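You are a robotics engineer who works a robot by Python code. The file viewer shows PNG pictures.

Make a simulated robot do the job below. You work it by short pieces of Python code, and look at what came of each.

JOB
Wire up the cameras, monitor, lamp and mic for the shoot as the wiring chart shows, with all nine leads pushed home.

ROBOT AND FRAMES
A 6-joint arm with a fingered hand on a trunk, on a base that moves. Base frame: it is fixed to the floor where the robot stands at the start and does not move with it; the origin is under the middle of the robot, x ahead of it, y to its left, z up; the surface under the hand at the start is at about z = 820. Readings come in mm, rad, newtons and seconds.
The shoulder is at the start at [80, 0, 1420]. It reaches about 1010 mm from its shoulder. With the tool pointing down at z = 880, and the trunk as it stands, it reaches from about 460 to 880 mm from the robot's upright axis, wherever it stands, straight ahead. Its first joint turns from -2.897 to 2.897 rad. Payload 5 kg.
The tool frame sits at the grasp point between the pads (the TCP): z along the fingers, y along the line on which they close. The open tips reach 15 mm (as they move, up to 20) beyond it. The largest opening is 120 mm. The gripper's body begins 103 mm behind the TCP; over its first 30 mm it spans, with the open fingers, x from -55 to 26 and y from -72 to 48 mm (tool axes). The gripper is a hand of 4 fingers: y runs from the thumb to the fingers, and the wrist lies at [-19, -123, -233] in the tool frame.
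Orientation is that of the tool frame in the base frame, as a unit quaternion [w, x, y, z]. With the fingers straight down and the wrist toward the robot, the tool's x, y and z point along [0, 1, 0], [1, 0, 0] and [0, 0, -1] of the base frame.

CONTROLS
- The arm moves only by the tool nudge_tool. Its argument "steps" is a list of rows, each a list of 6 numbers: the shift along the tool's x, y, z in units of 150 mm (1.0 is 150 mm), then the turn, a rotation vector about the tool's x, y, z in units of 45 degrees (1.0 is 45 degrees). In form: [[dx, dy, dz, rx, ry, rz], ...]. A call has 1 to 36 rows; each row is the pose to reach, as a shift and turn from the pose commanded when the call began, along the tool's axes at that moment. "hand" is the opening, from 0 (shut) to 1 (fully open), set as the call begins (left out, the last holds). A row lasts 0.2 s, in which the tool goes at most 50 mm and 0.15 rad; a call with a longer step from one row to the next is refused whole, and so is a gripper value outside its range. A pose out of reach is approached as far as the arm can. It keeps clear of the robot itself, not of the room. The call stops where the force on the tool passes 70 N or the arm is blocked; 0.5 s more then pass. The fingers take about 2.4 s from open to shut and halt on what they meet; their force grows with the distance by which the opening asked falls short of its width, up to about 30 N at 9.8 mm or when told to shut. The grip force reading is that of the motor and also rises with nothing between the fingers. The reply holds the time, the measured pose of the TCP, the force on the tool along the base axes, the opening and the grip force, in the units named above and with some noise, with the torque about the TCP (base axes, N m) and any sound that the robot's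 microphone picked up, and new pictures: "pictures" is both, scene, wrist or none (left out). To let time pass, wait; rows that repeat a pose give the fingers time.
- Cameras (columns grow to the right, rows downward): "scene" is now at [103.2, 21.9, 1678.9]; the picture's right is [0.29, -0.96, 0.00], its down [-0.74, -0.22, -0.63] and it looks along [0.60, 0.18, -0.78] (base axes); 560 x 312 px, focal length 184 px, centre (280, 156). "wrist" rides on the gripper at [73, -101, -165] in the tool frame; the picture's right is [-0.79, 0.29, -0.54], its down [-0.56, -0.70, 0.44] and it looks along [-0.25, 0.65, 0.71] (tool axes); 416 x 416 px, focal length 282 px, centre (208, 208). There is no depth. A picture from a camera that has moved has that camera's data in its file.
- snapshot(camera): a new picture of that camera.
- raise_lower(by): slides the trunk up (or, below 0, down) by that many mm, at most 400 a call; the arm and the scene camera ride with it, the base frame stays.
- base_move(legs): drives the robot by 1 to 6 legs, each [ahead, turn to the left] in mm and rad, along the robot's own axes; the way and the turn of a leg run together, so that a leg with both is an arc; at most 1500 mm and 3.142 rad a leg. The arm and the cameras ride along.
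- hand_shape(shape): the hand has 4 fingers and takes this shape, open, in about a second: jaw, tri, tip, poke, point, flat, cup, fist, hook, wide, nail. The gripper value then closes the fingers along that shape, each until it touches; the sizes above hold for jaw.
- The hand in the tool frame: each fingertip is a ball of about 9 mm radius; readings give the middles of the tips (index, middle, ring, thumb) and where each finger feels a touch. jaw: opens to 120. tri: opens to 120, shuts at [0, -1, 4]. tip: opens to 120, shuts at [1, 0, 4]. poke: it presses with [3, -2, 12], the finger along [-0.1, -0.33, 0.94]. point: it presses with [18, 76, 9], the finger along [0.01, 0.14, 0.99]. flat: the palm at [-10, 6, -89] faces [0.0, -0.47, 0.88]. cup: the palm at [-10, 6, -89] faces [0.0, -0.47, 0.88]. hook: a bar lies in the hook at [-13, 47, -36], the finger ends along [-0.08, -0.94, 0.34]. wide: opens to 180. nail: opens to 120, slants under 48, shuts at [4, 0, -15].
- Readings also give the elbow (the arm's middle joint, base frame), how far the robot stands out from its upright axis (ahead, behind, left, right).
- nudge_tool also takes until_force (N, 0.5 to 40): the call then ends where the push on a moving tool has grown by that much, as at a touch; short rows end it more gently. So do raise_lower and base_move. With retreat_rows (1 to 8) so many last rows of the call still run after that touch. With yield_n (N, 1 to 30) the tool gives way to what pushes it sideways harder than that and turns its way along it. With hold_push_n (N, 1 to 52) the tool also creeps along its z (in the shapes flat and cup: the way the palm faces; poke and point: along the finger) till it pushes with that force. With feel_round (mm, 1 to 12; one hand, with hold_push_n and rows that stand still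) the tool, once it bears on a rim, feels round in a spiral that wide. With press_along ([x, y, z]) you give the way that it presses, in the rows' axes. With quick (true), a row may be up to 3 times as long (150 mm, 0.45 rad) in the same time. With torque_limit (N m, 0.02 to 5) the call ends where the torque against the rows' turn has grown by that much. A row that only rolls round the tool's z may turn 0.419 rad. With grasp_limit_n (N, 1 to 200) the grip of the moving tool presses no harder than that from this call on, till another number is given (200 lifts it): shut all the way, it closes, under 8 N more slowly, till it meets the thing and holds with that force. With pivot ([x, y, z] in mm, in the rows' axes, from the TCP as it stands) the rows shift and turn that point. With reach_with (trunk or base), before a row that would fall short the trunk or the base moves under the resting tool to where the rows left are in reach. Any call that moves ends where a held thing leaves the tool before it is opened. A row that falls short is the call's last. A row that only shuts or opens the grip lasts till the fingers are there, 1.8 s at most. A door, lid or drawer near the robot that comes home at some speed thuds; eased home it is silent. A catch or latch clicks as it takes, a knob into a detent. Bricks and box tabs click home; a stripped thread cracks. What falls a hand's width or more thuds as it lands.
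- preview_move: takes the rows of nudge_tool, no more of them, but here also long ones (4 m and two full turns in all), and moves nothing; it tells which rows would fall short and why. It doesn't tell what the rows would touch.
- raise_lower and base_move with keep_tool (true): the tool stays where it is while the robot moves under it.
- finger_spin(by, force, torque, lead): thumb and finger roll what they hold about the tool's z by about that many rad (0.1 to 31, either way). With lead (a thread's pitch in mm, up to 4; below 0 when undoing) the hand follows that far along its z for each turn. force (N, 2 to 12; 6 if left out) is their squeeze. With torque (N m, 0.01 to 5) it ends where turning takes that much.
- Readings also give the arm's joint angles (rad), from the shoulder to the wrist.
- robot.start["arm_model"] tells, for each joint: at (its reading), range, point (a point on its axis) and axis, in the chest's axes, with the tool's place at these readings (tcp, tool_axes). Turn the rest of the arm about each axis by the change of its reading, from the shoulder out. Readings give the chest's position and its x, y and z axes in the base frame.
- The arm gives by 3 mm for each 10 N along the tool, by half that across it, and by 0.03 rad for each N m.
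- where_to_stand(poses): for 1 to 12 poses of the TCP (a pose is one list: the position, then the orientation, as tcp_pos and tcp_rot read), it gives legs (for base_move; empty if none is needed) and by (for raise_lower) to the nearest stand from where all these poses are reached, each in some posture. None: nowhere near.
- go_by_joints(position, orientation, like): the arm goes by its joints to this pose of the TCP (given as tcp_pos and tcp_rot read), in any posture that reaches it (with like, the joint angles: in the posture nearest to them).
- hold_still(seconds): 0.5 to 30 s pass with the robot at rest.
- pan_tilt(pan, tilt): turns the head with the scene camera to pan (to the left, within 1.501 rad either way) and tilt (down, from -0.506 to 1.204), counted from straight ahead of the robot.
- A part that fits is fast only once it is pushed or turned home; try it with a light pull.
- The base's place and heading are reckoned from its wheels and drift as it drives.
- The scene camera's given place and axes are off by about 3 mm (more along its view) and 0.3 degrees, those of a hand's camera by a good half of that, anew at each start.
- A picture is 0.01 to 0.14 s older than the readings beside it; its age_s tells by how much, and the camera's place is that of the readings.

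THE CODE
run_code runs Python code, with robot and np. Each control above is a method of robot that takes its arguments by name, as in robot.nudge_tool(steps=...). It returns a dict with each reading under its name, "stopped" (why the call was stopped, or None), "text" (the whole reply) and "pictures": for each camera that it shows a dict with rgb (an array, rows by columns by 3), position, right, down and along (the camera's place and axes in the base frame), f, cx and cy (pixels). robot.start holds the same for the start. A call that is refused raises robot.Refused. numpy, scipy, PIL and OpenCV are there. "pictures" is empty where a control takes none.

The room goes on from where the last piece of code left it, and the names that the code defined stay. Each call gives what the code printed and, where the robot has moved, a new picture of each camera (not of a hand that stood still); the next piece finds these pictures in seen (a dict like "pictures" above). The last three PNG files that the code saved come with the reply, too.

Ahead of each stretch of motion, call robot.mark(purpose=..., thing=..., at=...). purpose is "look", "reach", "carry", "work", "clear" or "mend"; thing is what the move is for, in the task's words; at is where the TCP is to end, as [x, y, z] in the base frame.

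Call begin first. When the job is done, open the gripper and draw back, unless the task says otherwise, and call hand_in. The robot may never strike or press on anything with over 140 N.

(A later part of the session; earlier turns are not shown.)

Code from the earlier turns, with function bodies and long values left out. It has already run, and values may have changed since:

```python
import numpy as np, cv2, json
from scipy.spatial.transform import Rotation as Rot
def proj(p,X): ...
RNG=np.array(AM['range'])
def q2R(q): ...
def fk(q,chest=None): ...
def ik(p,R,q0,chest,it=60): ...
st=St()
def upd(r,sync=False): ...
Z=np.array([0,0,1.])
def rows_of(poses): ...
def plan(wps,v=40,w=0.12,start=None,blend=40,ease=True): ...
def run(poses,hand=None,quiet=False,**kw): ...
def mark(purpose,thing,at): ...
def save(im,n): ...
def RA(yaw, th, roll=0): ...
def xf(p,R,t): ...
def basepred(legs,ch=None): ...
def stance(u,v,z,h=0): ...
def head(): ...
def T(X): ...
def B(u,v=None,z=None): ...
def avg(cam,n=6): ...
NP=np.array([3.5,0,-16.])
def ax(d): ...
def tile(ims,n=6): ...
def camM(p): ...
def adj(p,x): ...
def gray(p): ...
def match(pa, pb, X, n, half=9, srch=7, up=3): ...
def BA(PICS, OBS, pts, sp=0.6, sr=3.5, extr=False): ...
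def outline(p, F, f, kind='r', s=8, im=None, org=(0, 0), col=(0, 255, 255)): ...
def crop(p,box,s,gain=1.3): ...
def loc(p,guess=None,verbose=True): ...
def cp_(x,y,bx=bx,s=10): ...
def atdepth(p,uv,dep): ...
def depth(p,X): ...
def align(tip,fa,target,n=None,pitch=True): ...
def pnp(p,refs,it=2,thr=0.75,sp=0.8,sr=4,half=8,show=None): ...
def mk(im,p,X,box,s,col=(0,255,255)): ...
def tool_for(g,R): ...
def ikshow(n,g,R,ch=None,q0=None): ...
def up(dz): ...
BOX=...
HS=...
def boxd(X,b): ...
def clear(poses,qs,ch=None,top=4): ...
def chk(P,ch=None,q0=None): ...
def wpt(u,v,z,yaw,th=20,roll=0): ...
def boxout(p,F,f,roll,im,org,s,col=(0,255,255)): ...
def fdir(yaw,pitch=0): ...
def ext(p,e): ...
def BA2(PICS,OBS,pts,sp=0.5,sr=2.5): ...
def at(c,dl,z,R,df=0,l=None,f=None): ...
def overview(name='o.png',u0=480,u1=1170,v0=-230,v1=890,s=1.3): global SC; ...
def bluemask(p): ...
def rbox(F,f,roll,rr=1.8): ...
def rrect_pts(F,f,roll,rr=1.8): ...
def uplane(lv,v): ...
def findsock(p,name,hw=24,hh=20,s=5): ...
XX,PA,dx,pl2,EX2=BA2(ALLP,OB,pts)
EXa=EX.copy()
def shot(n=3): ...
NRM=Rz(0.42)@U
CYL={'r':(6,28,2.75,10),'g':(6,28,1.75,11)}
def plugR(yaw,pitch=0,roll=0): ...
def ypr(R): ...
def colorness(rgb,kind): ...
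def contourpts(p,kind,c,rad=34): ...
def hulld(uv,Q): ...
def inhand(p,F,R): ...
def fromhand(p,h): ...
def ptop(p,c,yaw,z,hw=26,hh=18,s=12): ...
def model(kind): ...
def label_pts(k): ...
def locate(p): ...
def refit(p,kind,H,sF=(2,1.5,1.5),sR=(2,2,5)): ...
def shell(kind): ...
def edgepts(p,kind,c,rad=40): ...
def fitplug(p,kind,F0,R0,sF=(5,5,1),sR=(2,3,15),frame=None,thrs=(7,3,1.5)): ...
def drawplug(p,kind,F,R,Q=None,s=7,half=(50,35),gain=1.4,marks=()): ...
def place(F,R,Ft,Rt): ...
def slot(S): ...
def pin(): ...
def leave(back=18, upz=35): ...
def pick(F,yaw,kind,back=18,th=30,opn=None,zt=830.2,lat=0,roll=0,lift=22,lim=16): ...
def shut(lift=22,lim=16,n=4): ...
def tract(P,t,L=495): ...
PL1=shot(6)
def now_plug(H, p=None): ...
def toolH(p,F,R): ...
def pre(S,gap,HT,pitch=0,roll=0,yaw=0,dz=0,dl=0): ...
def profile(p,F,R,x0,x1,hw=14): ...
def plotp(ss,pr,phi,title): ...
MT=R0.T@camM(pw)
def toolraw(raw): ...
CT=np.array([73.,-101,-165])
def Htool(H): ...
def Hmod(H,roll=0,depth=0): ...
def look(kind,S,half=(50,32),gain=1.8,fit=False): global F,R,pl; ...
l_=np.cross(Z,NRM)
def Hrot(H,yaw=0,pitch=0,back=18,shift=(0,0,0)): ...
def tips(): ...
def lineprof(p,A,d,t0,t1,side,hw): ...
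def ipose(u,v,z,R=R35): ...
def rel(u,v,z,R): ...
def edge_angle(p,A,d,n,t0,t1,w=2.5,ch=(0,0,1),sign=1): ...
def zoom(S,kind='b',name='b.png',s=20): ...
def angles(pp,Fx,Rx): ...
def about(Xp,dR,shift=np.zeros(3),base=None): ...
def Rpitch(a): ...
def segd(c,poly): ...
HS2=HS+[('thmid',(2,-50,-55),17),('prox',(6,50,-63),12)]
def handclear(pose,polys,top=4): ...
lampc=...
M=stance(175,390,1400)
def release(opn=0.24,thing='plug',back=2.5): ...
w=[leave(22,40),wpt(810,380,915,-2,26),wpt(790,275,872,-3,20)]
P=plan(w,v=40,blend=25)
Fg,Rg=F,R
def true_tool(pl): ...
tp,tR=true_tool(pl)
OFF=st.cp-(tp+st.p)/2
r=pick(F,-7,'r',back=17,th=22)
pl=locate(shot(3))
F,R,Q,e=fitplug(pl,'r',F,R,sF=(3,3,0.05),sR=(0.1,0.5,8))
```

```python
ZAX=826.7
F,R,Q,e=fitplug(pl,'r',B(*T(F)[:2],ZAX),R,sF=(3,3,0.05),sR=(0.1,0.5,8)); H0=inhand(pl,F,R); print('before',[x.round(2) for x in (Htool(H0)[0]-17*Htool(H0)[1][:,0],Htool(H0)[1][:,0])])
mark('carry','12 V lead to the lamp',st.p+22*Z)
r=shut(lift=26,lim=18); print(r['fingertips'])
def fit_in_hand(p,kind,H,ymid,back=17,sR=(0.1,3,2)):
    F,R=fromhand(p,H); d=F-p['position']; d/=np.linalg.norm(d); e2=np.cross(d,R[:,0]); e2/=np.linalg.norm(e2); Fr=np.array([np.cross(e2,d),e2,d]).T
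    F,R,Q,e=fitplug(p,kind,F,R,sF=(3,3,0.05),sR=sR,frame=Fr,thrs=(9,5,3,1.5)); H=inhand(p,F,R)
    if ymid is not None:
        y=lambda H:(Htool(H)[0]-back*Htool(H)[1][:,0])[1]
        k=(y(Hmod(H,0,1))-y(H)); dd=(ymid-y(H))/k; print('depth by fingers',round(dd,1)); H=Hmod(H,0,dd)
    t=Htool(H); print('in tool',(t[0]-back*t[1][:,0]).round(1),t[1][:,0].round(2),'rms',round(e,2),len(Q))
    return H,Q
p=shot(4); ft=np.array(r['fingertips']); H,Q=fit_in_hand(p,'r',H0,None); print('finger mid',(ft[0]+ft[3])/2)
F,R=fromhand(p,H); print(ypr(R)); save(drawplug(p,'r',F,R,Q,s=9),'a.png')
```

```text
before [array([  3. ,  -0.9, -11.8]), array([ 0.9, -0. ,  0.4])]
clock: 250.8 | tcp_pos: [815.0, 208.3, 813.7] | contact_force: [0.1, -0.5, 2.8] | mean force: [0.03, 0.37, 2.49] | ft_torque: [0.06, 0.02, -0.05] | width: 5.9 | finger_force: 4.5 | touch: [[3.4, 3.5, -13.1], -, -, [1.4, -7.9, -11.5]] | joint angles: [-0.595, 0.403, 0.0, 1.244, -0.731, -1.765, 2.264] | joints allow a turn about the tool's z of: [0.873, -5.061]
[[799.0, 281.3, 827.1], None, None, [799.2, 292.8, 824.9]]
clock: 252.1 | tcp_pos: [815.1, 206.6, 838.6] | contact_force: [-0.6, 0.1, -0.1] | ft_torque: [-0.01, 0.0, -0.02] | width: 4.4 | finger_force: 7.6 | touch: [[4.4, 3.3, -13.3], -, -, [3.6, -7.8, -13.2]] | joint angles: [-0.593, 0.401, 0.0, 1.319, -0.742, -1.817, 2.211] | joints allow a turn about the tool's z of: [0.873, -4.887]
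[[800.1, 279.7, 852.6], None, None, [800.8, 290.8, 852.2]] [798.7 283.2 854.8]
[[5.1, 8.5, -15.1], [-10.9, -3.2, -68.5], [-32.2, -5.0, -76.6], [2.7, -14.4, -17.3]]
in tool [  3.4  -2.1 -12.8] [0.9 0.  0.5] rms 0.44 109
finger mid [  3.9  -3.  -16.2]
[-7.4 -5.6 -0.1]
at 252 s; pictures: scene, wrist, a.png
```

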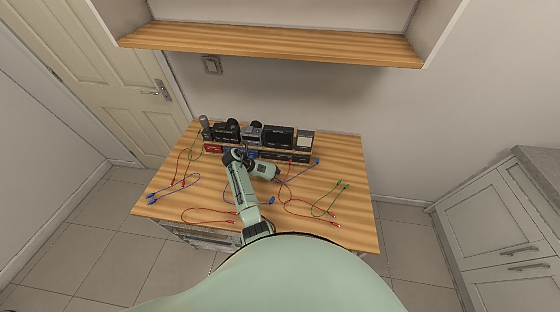

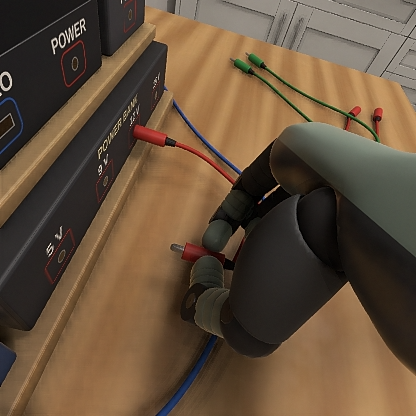

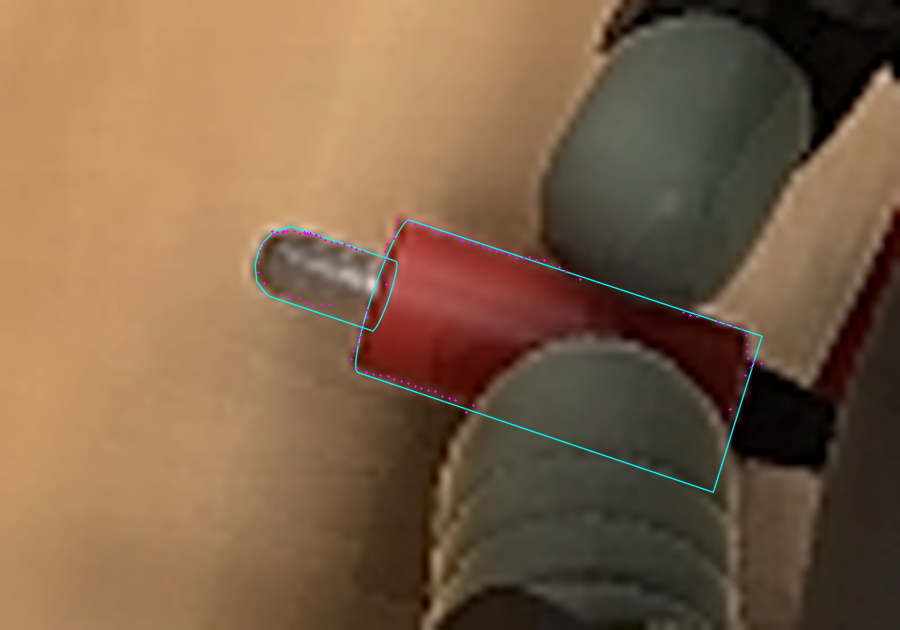

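```python
CYL['r']=(6,27.3,2.75,10)
H,Q=fit_in_hand(p,'r',H0,-2.25,sR=(0.1,1.5,1.5)); F,R=fromhand(p,H); print(ypr(R))
def pre(S,gap,H,pitch=0,roll=None,yaw=0,dz=0,dl=0):
    Ft_,Rt_=Htool(H); Rp=plugR(0.42+yaw,pitch,0 if roll is None else roll); Rn=Rp@Rt_.T
    return (S-gap*NRM+dz*Z+dl*l_-Rn@Ft_+OFF,Rn)
S=XX['lamp']; tp,tR=true_tool(locate(p)); OFF=st.cp-tp; print(OFF)
w=[wpt(800,262,895,-10,24),wpt(820,170,930,-8,25),pre(S,50,H,dz=3),pre(S,22,H)]
P=plan(w,v=35,blend=25); qs=chk(P); chk([pre(S,-5,H)],q0=qs[-1])
mark('carry','12 V lead to the lamp',P[-1][0])
r=run(P,hand=0)
def look2(kind,S,ymid=None,refit_=True):
    global pl,F,R,H
    pl=locate(shot(4)); Q=None
    if refit_: H,Q=fit_in_hand(pl,kind,H,ymid,sR=(0.1,1.5,1.0))
    F,R=fromhand(pl,H); tip=F+10*R[:,0]; d=S-tip
    print('plug',T(F).round(1),ypr(R),'tip to go: along %.1f left %.1f up %.1f'%(d@NRM,d@l_,d[2]))
    save(drawplug(pl,kind,F,R,Q,marks=slot(S) if kind=='b' else [S],half=(55,35),gain=1.8,s=9),'a.png')
look2('r',S)
```

```text
depth by fingers -1.0
in tool [  3.4  -2.3 -13.1] [ 0.9 -0.   0.4] rms 0.42 109
[-6.2 -3.5 -0. ]
pnp n 11 med err 0.2 x [ 0.7 -1.7 -0.2  0.5  1.4  0.6]
[1.5 2.  1.4]
n 8 worst 0.0 qend [-0.26, 0.38, 0.0, 1.56, -0.72, -1.63, 1.77] maxstep 0.1
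clear [('thk', 'shelfb', 27, 7), ('thk', 'low', 27, 7), ('dip', 'shelfb', 29, 7), ('dip', 'low', 29, 7)]
n 1 worst 0.0 qend [-0.25, 0.44, 0.0, 1.45, -0.71, -1.6, 1.79] maxstep 0.1
clear [('thk', 'lamp', 6, 0), ('thk', 'mon', 7, 0), ('dip', 'lamp', 8, 0), ('thk', 'shelfb', 14, 0)]
clock: 254.2 | tcp_pos: [873.3, 41.6, 915.1] | contact_force: [-1.3, 0.9, 0.3] | ft_torque: [-0.06, 0.01, 0.0] | width: 4.0 | finger_force: 8.1 | touch: [[4.8, 2.5, -12.6], -, -, [3.8, -7.3, -13.0]] | joint angles: [-0.262, 0.377, 0.0, 1.559, -0.724, -1.637, 1.78] | joints allow a turn about the tool's z of: [0.873, -4.189]
pnp n 3 med err 0.13 x [ 0.3 -0.1  0.2 -0.8 -1.5  0.4]
in tool [  3.5  -1.7 -12.4] [ 0.9 -0.   0.4] rms 0.45 83
plug [888.1 125.7 927. ] [-0.5  3.7 -0.3] tip to go: along 12.3 left -1.6 up -3.5
at 254 s; pictures: scene, wrist, a.png
```

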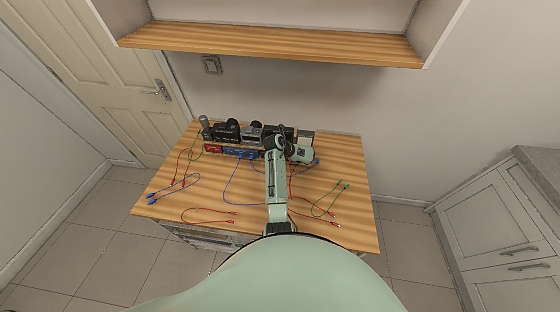

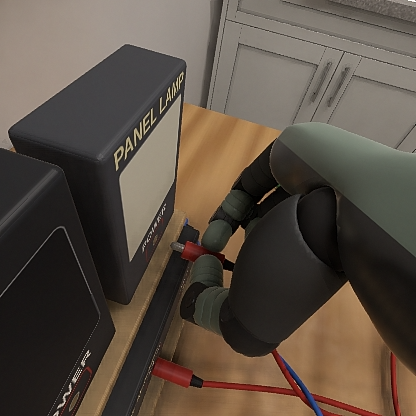

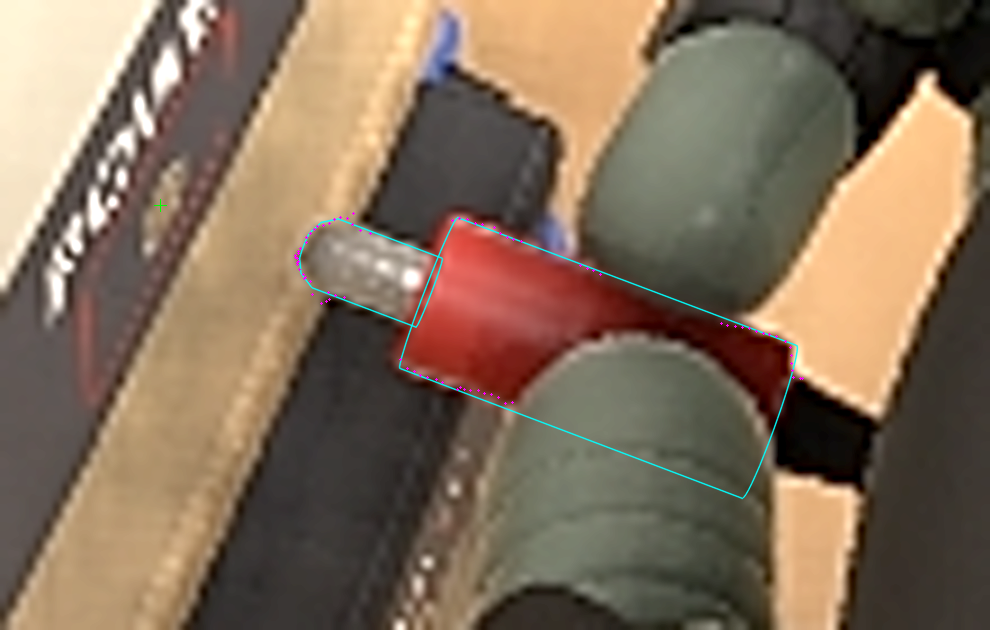

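```python
H=Hrot(H,0.7,1.2,back=-10); F,R=fromhand(pl,H)
def aim(S,gap,dl=0,dz=0):
    # turn the held plug square to the panel (no roll) and put its front face 'gap' before the socket
    dR=Rot.align_vectors([NRM],[R[:,0]])[0].as_matrix(); tp,tR=true_tool(pl)
    return (S-gap*NRM+dl*l_+dz*Z-dR@(F-tp)+(st.cp-tp), dR@st.cR)
t=aim(S,15); mark('work','12 V lead into the lamp',t[0]+15*NRM)
r=run(plan([t],v=8,w=0.04,ease=False),hand=0,quiet=True)
look2('r',S,refit_=False); t=aim(S,15)
r=run([(t[0]+d*NRM,t[1]) for d in (2,4,6,8,10)],hand=0,until_force=3)
look2('r',S,refit_=False); zoom(S,'r')
```

```text
no matches
plug [897.4 124.5 924.3] [ 0.6 -0.1 -0.2] tip to go: along 2.9 left -0.5 up -0.1
clock: 256.6 | tcp_pos: [886.2, 39.0, 911.8] | contact_force: [-2.2, 0.9, 0.8] | ft_torque: [-0.01, -0.01, 0.02] | width: 4.2 | finger_force: 8.6 | touch: [[2.1, 3.1, -10.9], -, -, [5.6, -7.3, -11.1]] | joint angles: [-0.244, 0.452, 0.0, 1.459, -0.703, -1.672, 1.728] | joints allow a turn about the tool's z of: [0.873, -4.363]
no matches
plug [901.8 123.7 922.7] [ 0.5 -0.2 -0.2] tip to go: along -1.4 left 0.4 up 1.5
at 257 s; pictures: scene, wrist, a.png, b.png
```

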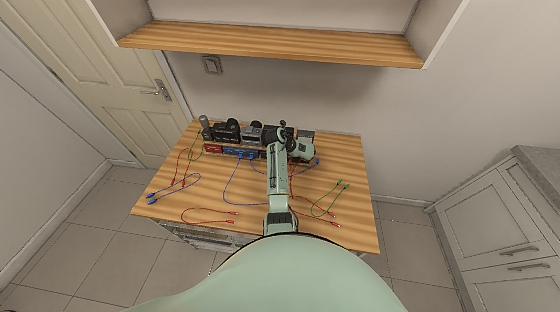

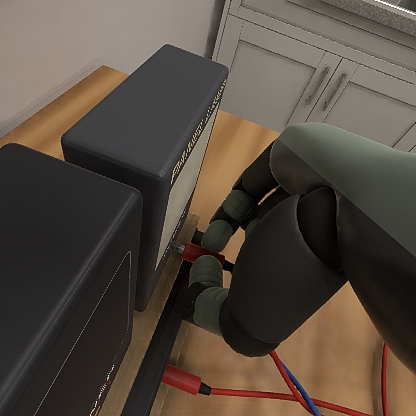

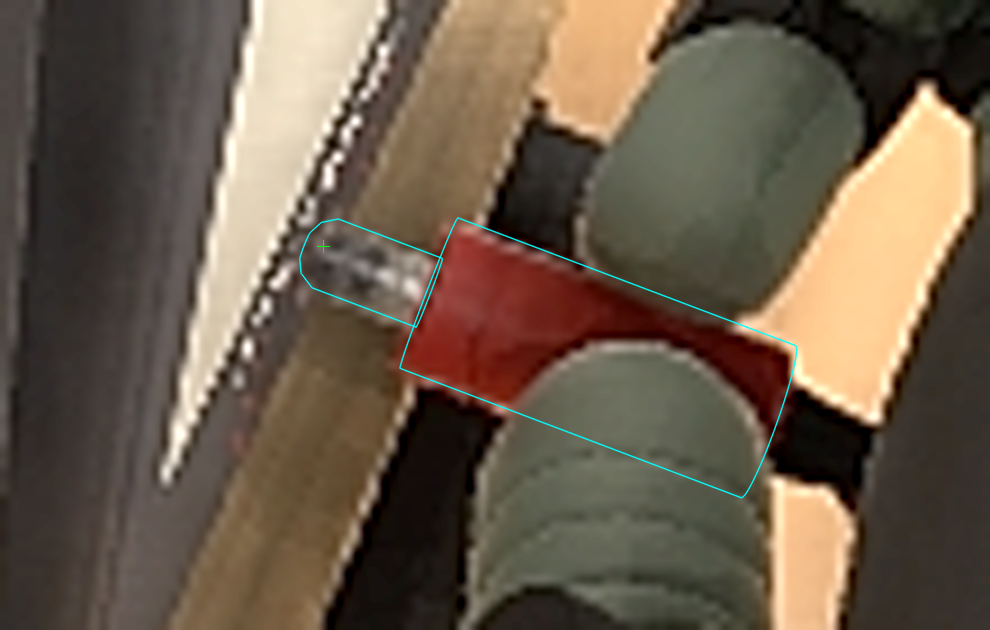

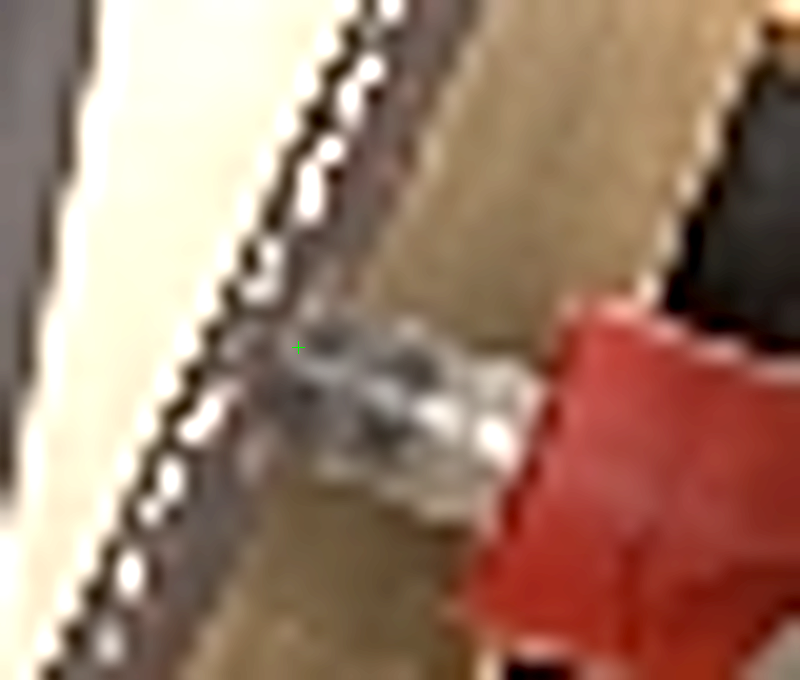

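```python
r=run([(st.cp+2*NRM,st.cR)]*8,hand=0,grasp_limit_n=200,hold_push_n=16,press_along=ax(NRM))
look2('r',S,refit_=False); zoom(S,'r')
```

```text
clock: 258.4 | tcp_pos: [895.5, 36.8, 913.3] | contact_force: [-7.1, 4.1, -0.3] | mean force: [-8.2, 2.87, 0.03] | ft_torque: [-0.05, -0.1, 0.06] | width: 3.3 | finger_force: 30.1 | touch: [[1.5, 2.3, -8.9], -, -, [4.0, -8.0, -10.3]] | joint angles: [-0.241, 0.482, 0.0, 1.414, -0.702, -1.655, 1.735] | joints allow a turn about the tool's z of: [1.396, -4.538] | heard: snap
no matches
plug [913.8 125.5 924.5] [ 0.8 -0.1 -0.2] tip to go: along -13.5 left -1.4 up -0.3
at 258 s; pictures: scene, wrist, a.png, b.png
```

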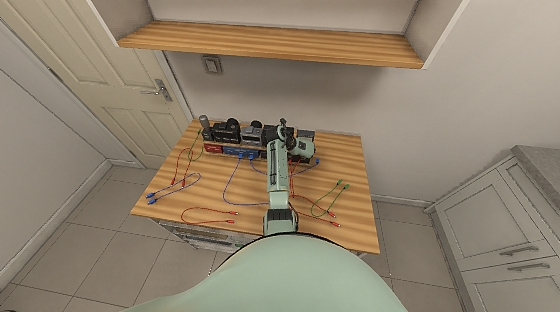

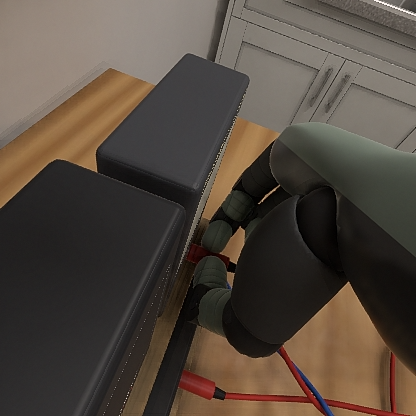

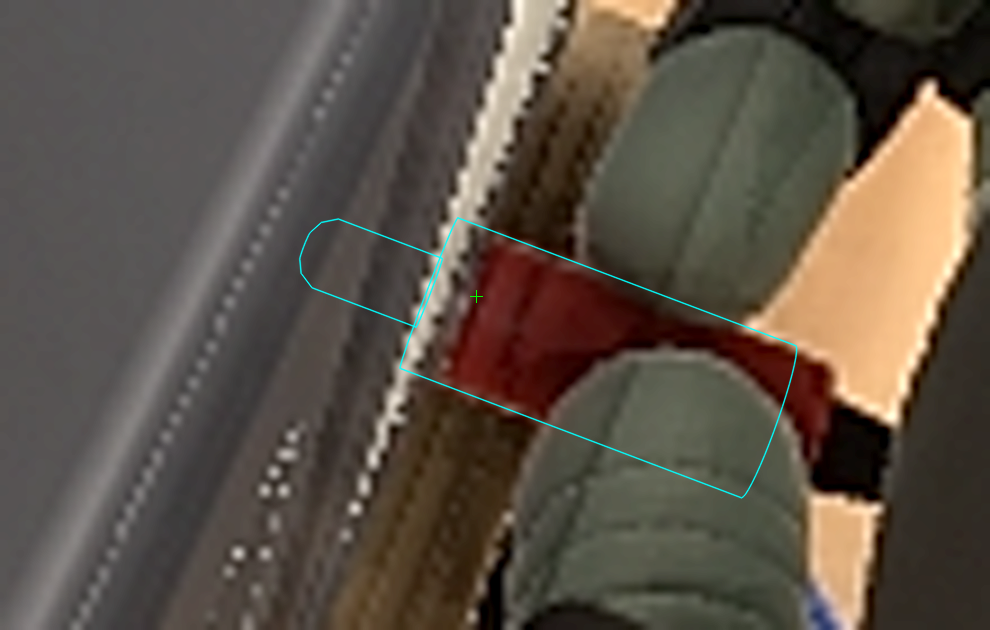

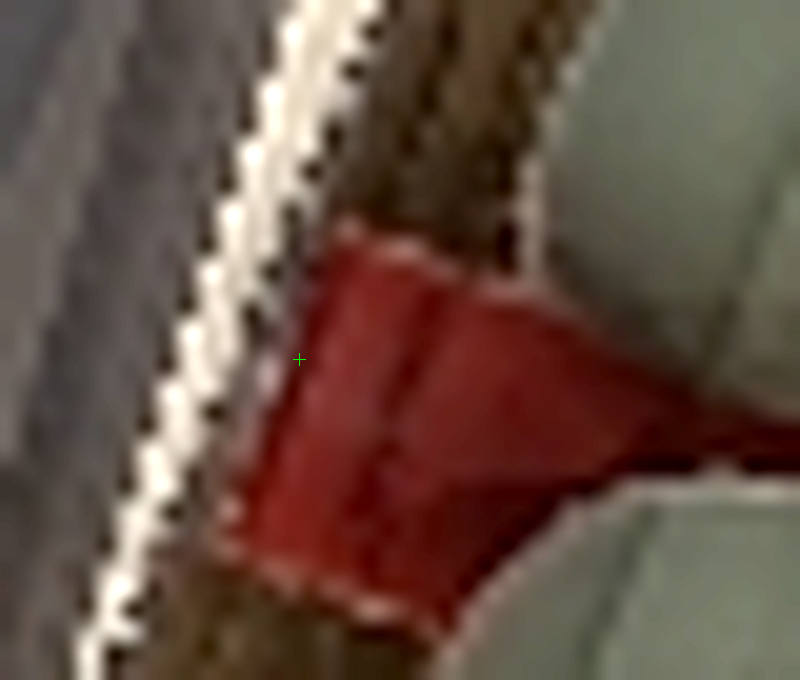

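```python
print([j['range'] for j in robot.start['arm_model']['joints']] if 'joints' in robot.start['arm_model'] else robot.start['arm_model'].keys())
save(crop(PL1,(0,60,190,330),5,1.1),'a.png')
```

```text
dict_keys(['at', 'range', 'point', 'axis', 'slides', 'tcp', 'tool_axes'])
at 258 s; pictures: a.png
```

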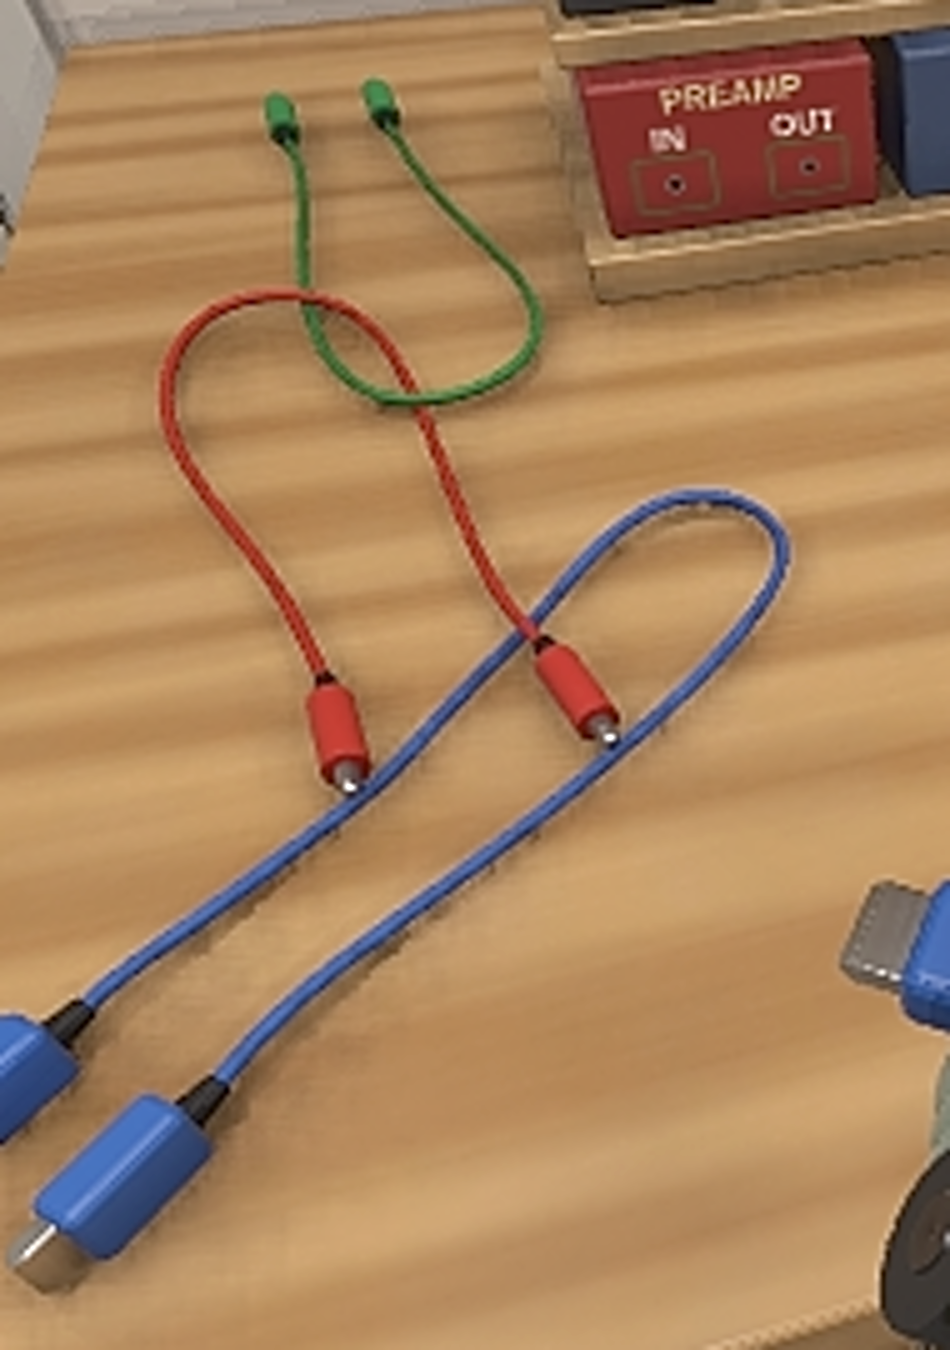

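```python
print(RNG.tolist())
def solve(po,ch,seeds=None):
    best=None
    rel_=ch[1].T@(po[0]-ch[0]); a0=-np.arctan2(rel_[1],rel_[0]-80)
    for s6 in (2.2,1.0,-0.3):
        for s4 in (-0.8,0.3):
            q,e,a=ik(po[0],po[1],np.array([a0,0.5,0,1.2,s4,-1.5,s6]),ch,it=40)
            if e<1 and a<0.5 and q[3]>0.25 and q[5]<0: return q
    return None
TG={'b2':wpt(555,815,834,130,33),'b1':wpt(590,840,834,130,33),'g4':wpt(1060,760,831,10,33),'g3':wpt(1060,800,831,5,33),'r1':wpt(673,777,831,195,22),'r2':wpt(675,716,831,205,22),
    'r3':wpt(565,410,831,-90,22),'b3':wpt(650,248,834,-15,33),'INA':wpt(868,520,865,0,33),'pIN':wpt(868,644,862,0,30),'mic':wpt(893,644,929,0,28),'blackV':wpt(893,536,932,0,33),'greyV':wpt(894,373,932,0,33),'5V':wpt(870,311,862,0,28),'9V':wpt(870,248,862,0,28),'monV':wpt(894,291,932,0,33),
    '15V':wpt(870,120,862,0,28,15),'monP':wpt(895,221,929,0,28),'r7':wpt(622,-35,831,-115,22),'g1':wpt(800,-77,831,-30,22),'b5':wpt(780,0,834,-40,33)}
import time; t0=time.time()
for (u,v,h) in ((180,560,0),(180,640,0)):
    print('stance',u,v,h)
    for k,po in TG.items():
        if k in ('15V','r7','g1','b5','monP') and v>600: continue
        ok=[]
        for z in (1200,1300,1400,1500):
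            ch=stance(u,v,z,h); q=solve(po,ch)
            if q is not None: ok.append((z,round(q[3],1),round(q[5],1),round(q[6],1),int(fk(q,ch)[2][3][2])))
        print(' ',k,[tuple(float(x) for x in o) for o in ok])
print(time.time()-t0)
```

```text
[[-2.86234, 2.86234], [-1.15192, 2.16421], [0.0, 0.0], [0.03491, 2.56563], [-2.86234, 2.86234], [-2.00713, 2.00713], [-3.00197, 3.00197]]
stance 180 560 0
  b2 [(1200.0, 2.4, -1.8, 0.1, 792.0), (1300.0, 2.2, -1.5, -0.1, 891.0), (1400.0, 1.9, -1.3, -0.3, 993.0), (1500.0, 1.6, -1.1, -0.5, 1092.0)]
  b1 [(1200.0, 2.3, -1.8, 0.1, 796.0), (1300.0, 2.1, -1.5, -0.1, 891.0), (1400.0, 1.8, -1.3, -0.3, 991.0), (1500.0, 1.5, -1.1, -0.5, 1091.0)]
  g4 [(1200.0, 0.6, -1.3, 2.1, 1020.0)]
  g3 []
  r1 [(1400.0, 1.1, -1.9, -1.3, 1053.0), (1500.0, 0.6, -1.6, -1.6, 1179.0)]
  r2 [(1500.0, 0.5, -1.7, -1.8, 1192.0)]
  r3 []
  b3 [(1200.0, 2.3, -1.6, 1.3, 795.0), (1300.0, 2.1, -1.4, 1.5, 891.0), (1400.0, 1.8, -1.1, 1.6, 991.0), (1500.0, 1.5, -0.9, 1.8, 1091.0)]
  INA [(1200.0, 1.9, -1.8, 1.6, 841.0), (1300.0, 1.7, -1.6, 1.8, 921.0), (1400.0, 1.5, -1.4, 2.0, 1014.0), (1500.0, 1.2, -1.1, 2.2, 1118.0)]
  pIN [(1200.0, 1.7, -1.9, 1.7, 861.0), (1300.0, 1.6, -1.7, 1.9, 940.0), (1400.0, 1.3, -1.5, 2.1, 1033.0), (1500.0, 1.0, -1.3, 2.4, 1141.0)]
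  mic [(1200.0, 1.7, -2.0, 1.6, 901.0), (1300.0, 1.6, -1.8, 1.8, 968.0), (1400.0, 1.4, -1.7, 2.0, 1051.0), (1500.0, 1.1, -1.4, 2.2, 1150.0)]
  blackV [(1200.0, 1.8, -1.9, 1.5, 875.0), (1300.0, 1.7, -1.7, 1.7, 944.0), (1400.0, 1.6, -1.5, 1.9, 1028.0), (1500.0, 1.3, -1.3, 2.1, 1125.0)]
  greyV [(1200.0, 1.9, -1.7, 1.3, 873.0), (1300.0, 1.8, -1.5, 1.5, 942.0), (1400.0, 1.6, -1.3, 1.6, 1026.0), (1500.0, 1.3, -1.1, 1.8, 1123.0)]
  5V [(1200.0, 1.8, -1.6, 1.3, 854.0), (1300.0, 1.7, -1.4, 1.4, 932.0), (1400.0, 1.4, -1.2, 1.6, 1024.0), (1500.0, 1.1, -0.9, 1.8, 1129.0)]
  9V [(1200.0, 1.7, -1.6, 1.2, 863.0), (1300.0, 1.6, -1.3, 1.3, 941.0), (1400.0, 1.3, -1.1, 1.5, 1033.0), (1500.0, 1.0, -0.8, 1.7, 1141.0)]
  monV [(1200.0, 1.8, -1.7, 1.3, 881.0), (1300.0, 1.7, -1.4, 1.4, 949.0), (1400.0, 1.5, -1.2, 1.5, 1034.0), (1500.0, 1.2, -1.0, 1.7, 1131.0)]
  15V [(1200.0, 1.4, -1.5, 1.1, 923.0), (1300.0, 1.2, -1.3, 1.1, 998.0), (1400.0, 1.0, -1.0, 1.2, 1092.0), (1500.0, 0.4, -0.6, 1.3, 1238.0)]
  monP [(1200.0, 1.7, -1.6, 1.2, 904.0), (1300.0, 1.6, -1.4, 1.3, 971.0), (1400.0, 1.4, -1.2, 1.4, 1054.0), (1500.0, 1.1, -0.9, 1.5, 1153.0)]
  r7 []
  g1 [(1200.0, 0.8, -1.3, 1.5, 1006.0)]
  b5 [(1200.0, 1.3, -1.4, 1.7, 913.0), (1300.0, 1.0, -1.2, 1.9, 1001.0), (1400.0, 0.6, -1.0, 2.2, 1123.0)]
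stance 180 640 0
  b2 [(1200.0, 2.4, -1.9, -0.0, 791.0), (1300.0, 2.2, -1.7, -0.3, 892.0), (1400.0, 1.9, -1.5, -0.5, 994.0), (1500.0, 1.6, -1.3, -0.7, 1093.0)]
  b1 [(1200.0, 2.3, -1.9, 0.0, 794.0), (1300.0, 2.1, -1.7, -0.2, 891.0), (1400.0, 1.9, -1.5, -0.4, 991.0), (1500.0, 1.5, -1.3, -0.7, 1091.0)]
  g4 [(1200.0, 0.9, -1.4, 1.9, 970.0), (1300.0, 0.5, -1.1, 2.2, 1084.0)]
  g3 [(1200.0, 0.6, -1.4, 2.1, 1014.0)]
  r1 [(1500.0, 0.7, -1.7, -1.7, 1165.0)]
  r2 [(1500.0, 0.6, -1.8, -1.9, 1181.0)]
  r3 [(1500.0, 1.2, -2.0, 2.9, 1107.0)]
  b3 [(1200.0, 2.2, -1.5, 1.2, 802.0), (1300.0, 2.0, -1.3, 1.3, 894.0), (1400.0, 1.7, -1.0, 1.4, 992.0), (1500.0, 1.4, -0.7, 1.6, 1093.0)]
  INA [(1200.0, 1.9, -1.7, 1.5, 838.0), (1300.0, 1.8, -1.5, 1.6, 919.0), (1400.0, 1.5, -1.3, 1.8, 1012.0), (1500.0, 1.2, -1.0, 2.0, 1115.0)]
  pIN [(1200.0, 1.8, -1.8, 1.6, 849.0), (1300.0, 1.7, -1.7, 1.8, 929.0), (1400.0, 1.4, -1.5, 2.0, 1021.0), (1500.0, 1.1, -1.2, 2.2, 1126.0)]
  mic [(1200.0, 1.8, -1.9, 1.5, 888.0), (1300.0, 1.7, -1.8, 1.7, 956.0), (1400.0, 1.5, -1.6, 1.8, 1038.0), (1500.0, 1.2, -1.4, 2.0, 1135.0)]
  blackV [(1200.0, 1.9, -1.8, 1.4, 871.0), (1300.0, 1.8, -1.6, 1.6, 940.0), (1400.0, 1.6, -1.4, 1.7, 1024.0), (1500.0, 1.3, -1.2, 1.9, 1121.0)]
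  greyV [(1200.0, 1.8, -1.7, 1.3, 880.0), (1300.0, 1.7, -1.4, 1.4, 949.0), (1400.0, 1.5, -1.2, 1.5, 1033.0), (1500.0, 1.2, -1.0, 1.7, 1131.0)]
  5V [(1200.0, 1.7, -1.5, 1.2, 866.0), (1300.0, 1.6, -1.3, 1.3, 944.0), (1400.0, 1.3, -1.1, 1.4, 1036.0), (1500.0, 1.0, -0.8, 1.6, 1145.0)]
  9V [(1200.0, 1.6, -1.5, 1.1, 881.0), (1300.0, 1.4, -1.2, 1.2, 959.0), (1400.0, 1.2, -1.0, 1.3, 1052.0), (1500.0, 0.8, -0.7, 1.6, 1168.0)]
  monV [(1200.0, 1.7, -1.6, 1.2, 895.0), (1300.0, 1.6, -1.3, 1.3, 963.0), (1400.0, 1.4, -1.1, 1.4, 1047.0), (1500.0, 1.1, -0.9, 1.5, 1147.0)]
11.197128295898438
at 258 s; pictures: none, as the robot has not moved
```

```python
CORR=[np.eye(3),np.zeros(3)]
def upd(r,sync=False):
    Rc_,tc_=CORR
    st.r=r; st.p=Rc_@np.array(r['tcp_pos'],float)+tc_; st.R=Rc_@q2R(r['tcp_rot']); st.q=np.array(r['joint angles'])
    st.chest=(Rc_@np.array(r['chest position'])+tc_,Rc_@np.array(r['chest axes']).T)
    if sync: st.cp=st.p.copy(); st.cR=st.R.copy()
avg0=avg
def avg(cam,n=6): return xf(avg0(cam,n),*CORR)
def mark(purpose,thing,at):
    a=CORR[0].T@(np.array(at,float)-CORR[1]); robot.mark(purpose=purpose,thing=thing,at=[float(round(x,1)) for x in a])
print(T(st.chest[0]),head())
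h0=np.radians(head()); a1=np.pi/2-h0
legs=[[-62*a1,a1],[485,0],[60*np.pi/2,-np.pi/2]]
chL,fwd,Rr=basepred(legs); print(T(chL[0]),T(basepred(legs[:1])[0][0]),T(basepred(legs[:2])[0][0]))
tgt=wpt(575,800,960,125,33); trav=(Rr.T@(tgt[0]-chL[0])+st.chest[0],Rr.T@tgt[1]); print(T(trav[0]))
w=[leave(25,35),wpt(790,170,1000,15,30),wpt(680,290,990,70,33),trav]
P=plan(w,v=45,w=0.14); qs=chk(P); print(robot.preview_move(steps=rows_of(P))['text'][:300])
```

```text
[ 170.7  144.8 1395.5] -2.96128276768739
[ 165.5  627.9 1395.5] [ 105.5   82.9 1395.5] [ 105.5  567.9 1395.5]
[585.5 300.4 944.7]
n 18 worst 0.0 qend [0.03, -0.1, 0.0, 2.22, 0.8, -1.73, -0.15] maxstep 0.22
clear [('thk', 'mon', 22, 0), ('thk', 'lamp', 22, 0), ('dip', 'lamp', 23, 0), ('thumbb', 'mon', 31, 0)]
every row is in reach
fingertips at the last pose, as now bent (base frame): [[617.0, 246.0, 957.0], [625.0, 201.0, 995.0], [634.0, 180.0, 990.0], [598.0, 231.0, 957.0]]
at 258 s; pictures: scene, wrist
```

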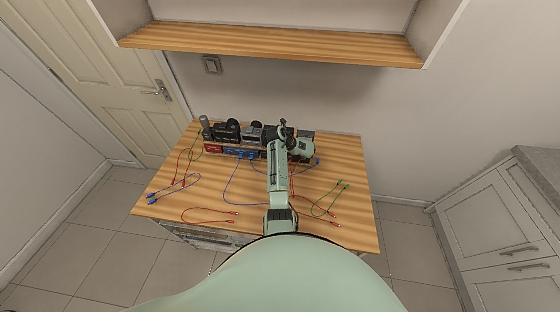

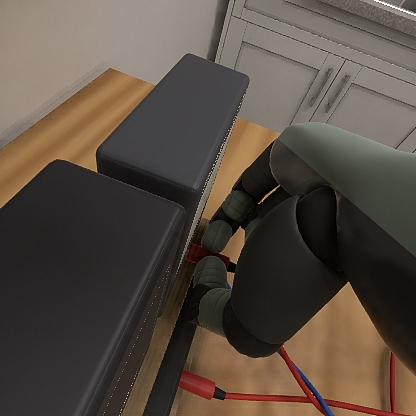

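```python
release(0.19,'12 V lead at the lamp')
w=[leave(25,35),wpt(790,170,1000,15,30),wpt(680,290,990,70,33),trav]
P=plan(w,v=45,w=0.14); mark('reach','left blue lead',P[-1][0]); r=run(P,hand=0.2)
overview('o.png'); SC_R=SC; PR=shot(3); save(crop(PR,(0,0,416,416),2,1.2),'b.png')
```

```text
clock: 265.4 | tcp_pos: [607.6, 244.5, 942.4] | contact_force: [0.3, -0.4, -0.1] | ft_torque: [0.02, 0.01, 0.02] | width: 23.6 | finger_force: 0.1 | joint angles: [0.031, -0.098, 0.0, 2.21, 0.801, -1.716, -0.152] | joints allow a turn about the tool's z of: [0.873, -1.047]
at 265 s; pictures: scene, wrist, o.png, b.png
```

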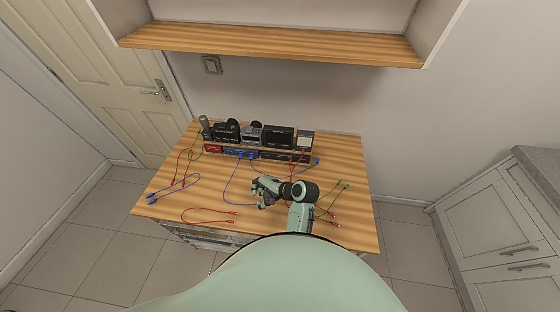

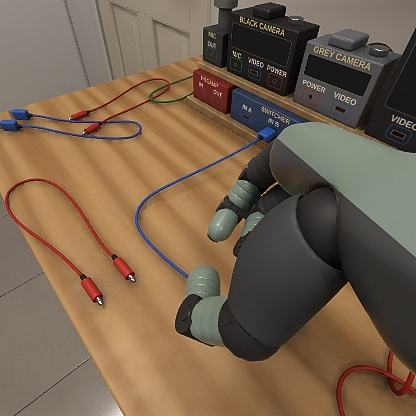

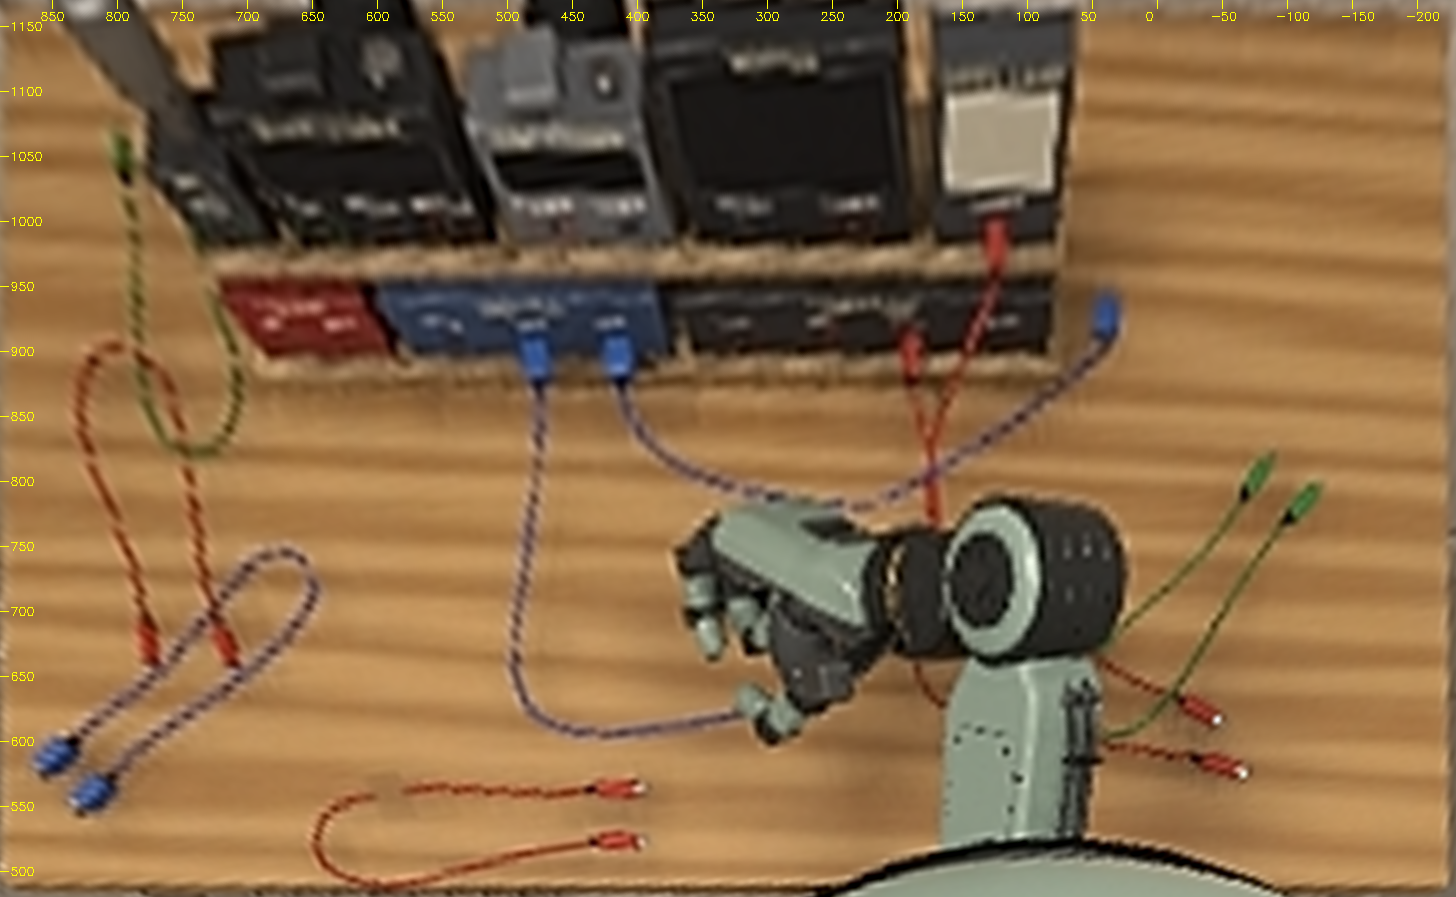

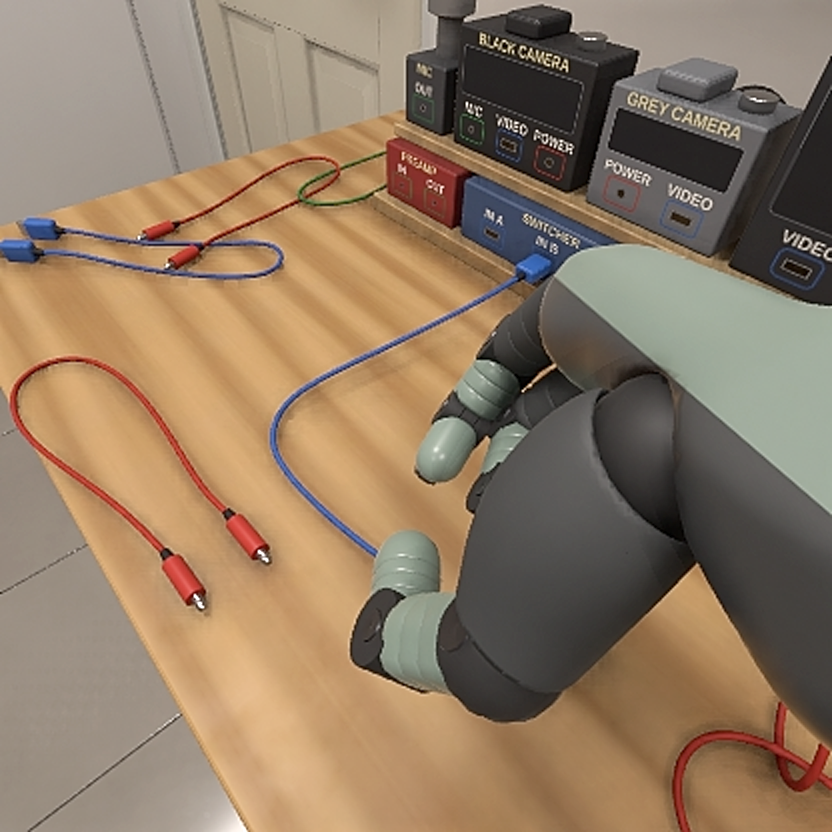

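```python
PRl=locate(PR)
mark('reach','left blue lead',tgt[0])
r=robot.base_move(legs=[[-62*a1,a1],[478,0],[66*np.pi/2,-np.pi/2]]); upd(r,True); print(r['text']); print(T(st.chest[0]),head(),pin())
overview('o.png'); PW=shot(4); save(crop(PW,(0,0,416,416),2,1.2),'b.png')
```

```text
pnp n 42 med err 0.13 x [-0.4 -0.8  0.3 -0.   0.9  2.2]
clock: 277.5
tcp_pos: [662.6, 733.1, 943.0]
tcp_rot: [-0.242, 0.49, 0.824, 0.148]
contact_force: [-0.1, -0.2, -0.4]
ft_torque: [0.03, 0.01, 0.0]
width: 23.6
finger_force: 0.0
shape: nail
fingertips: [[4.3, 22.3, -13.6], [-11.7, -4.8, -56.1], [-33.2, -7.9, -66.3], [3.1, -22.3, -15.9]]
joint angles: [0.028, -0.099, 0.0, 2.21, 0.798, -1.714, -0.15]
elbow: [315.4, 590.6, 989.2]
trunk travel left (down, up): [-674.0, 166.0]
robot x, y, heading: [238.0, 601.9, -0.11]
stands out: [503.0, 296.0, 338.0, 338.0]
chest position: [233.6, 599.2, 1394.5]
chest axes: [[0.9941, -0.1086, 0.0001], [0.1086, 0.9941, 0.0], [-0.0001, 0.0, 1.0]]
head pan, tilt: [0.201, 0.901]
[ 185.5  619.  1394.5] -0.8299246014657617 [603.1 787.9 958.3]
at 277 s; pictures: scene, wrist, o.png, b.png
```

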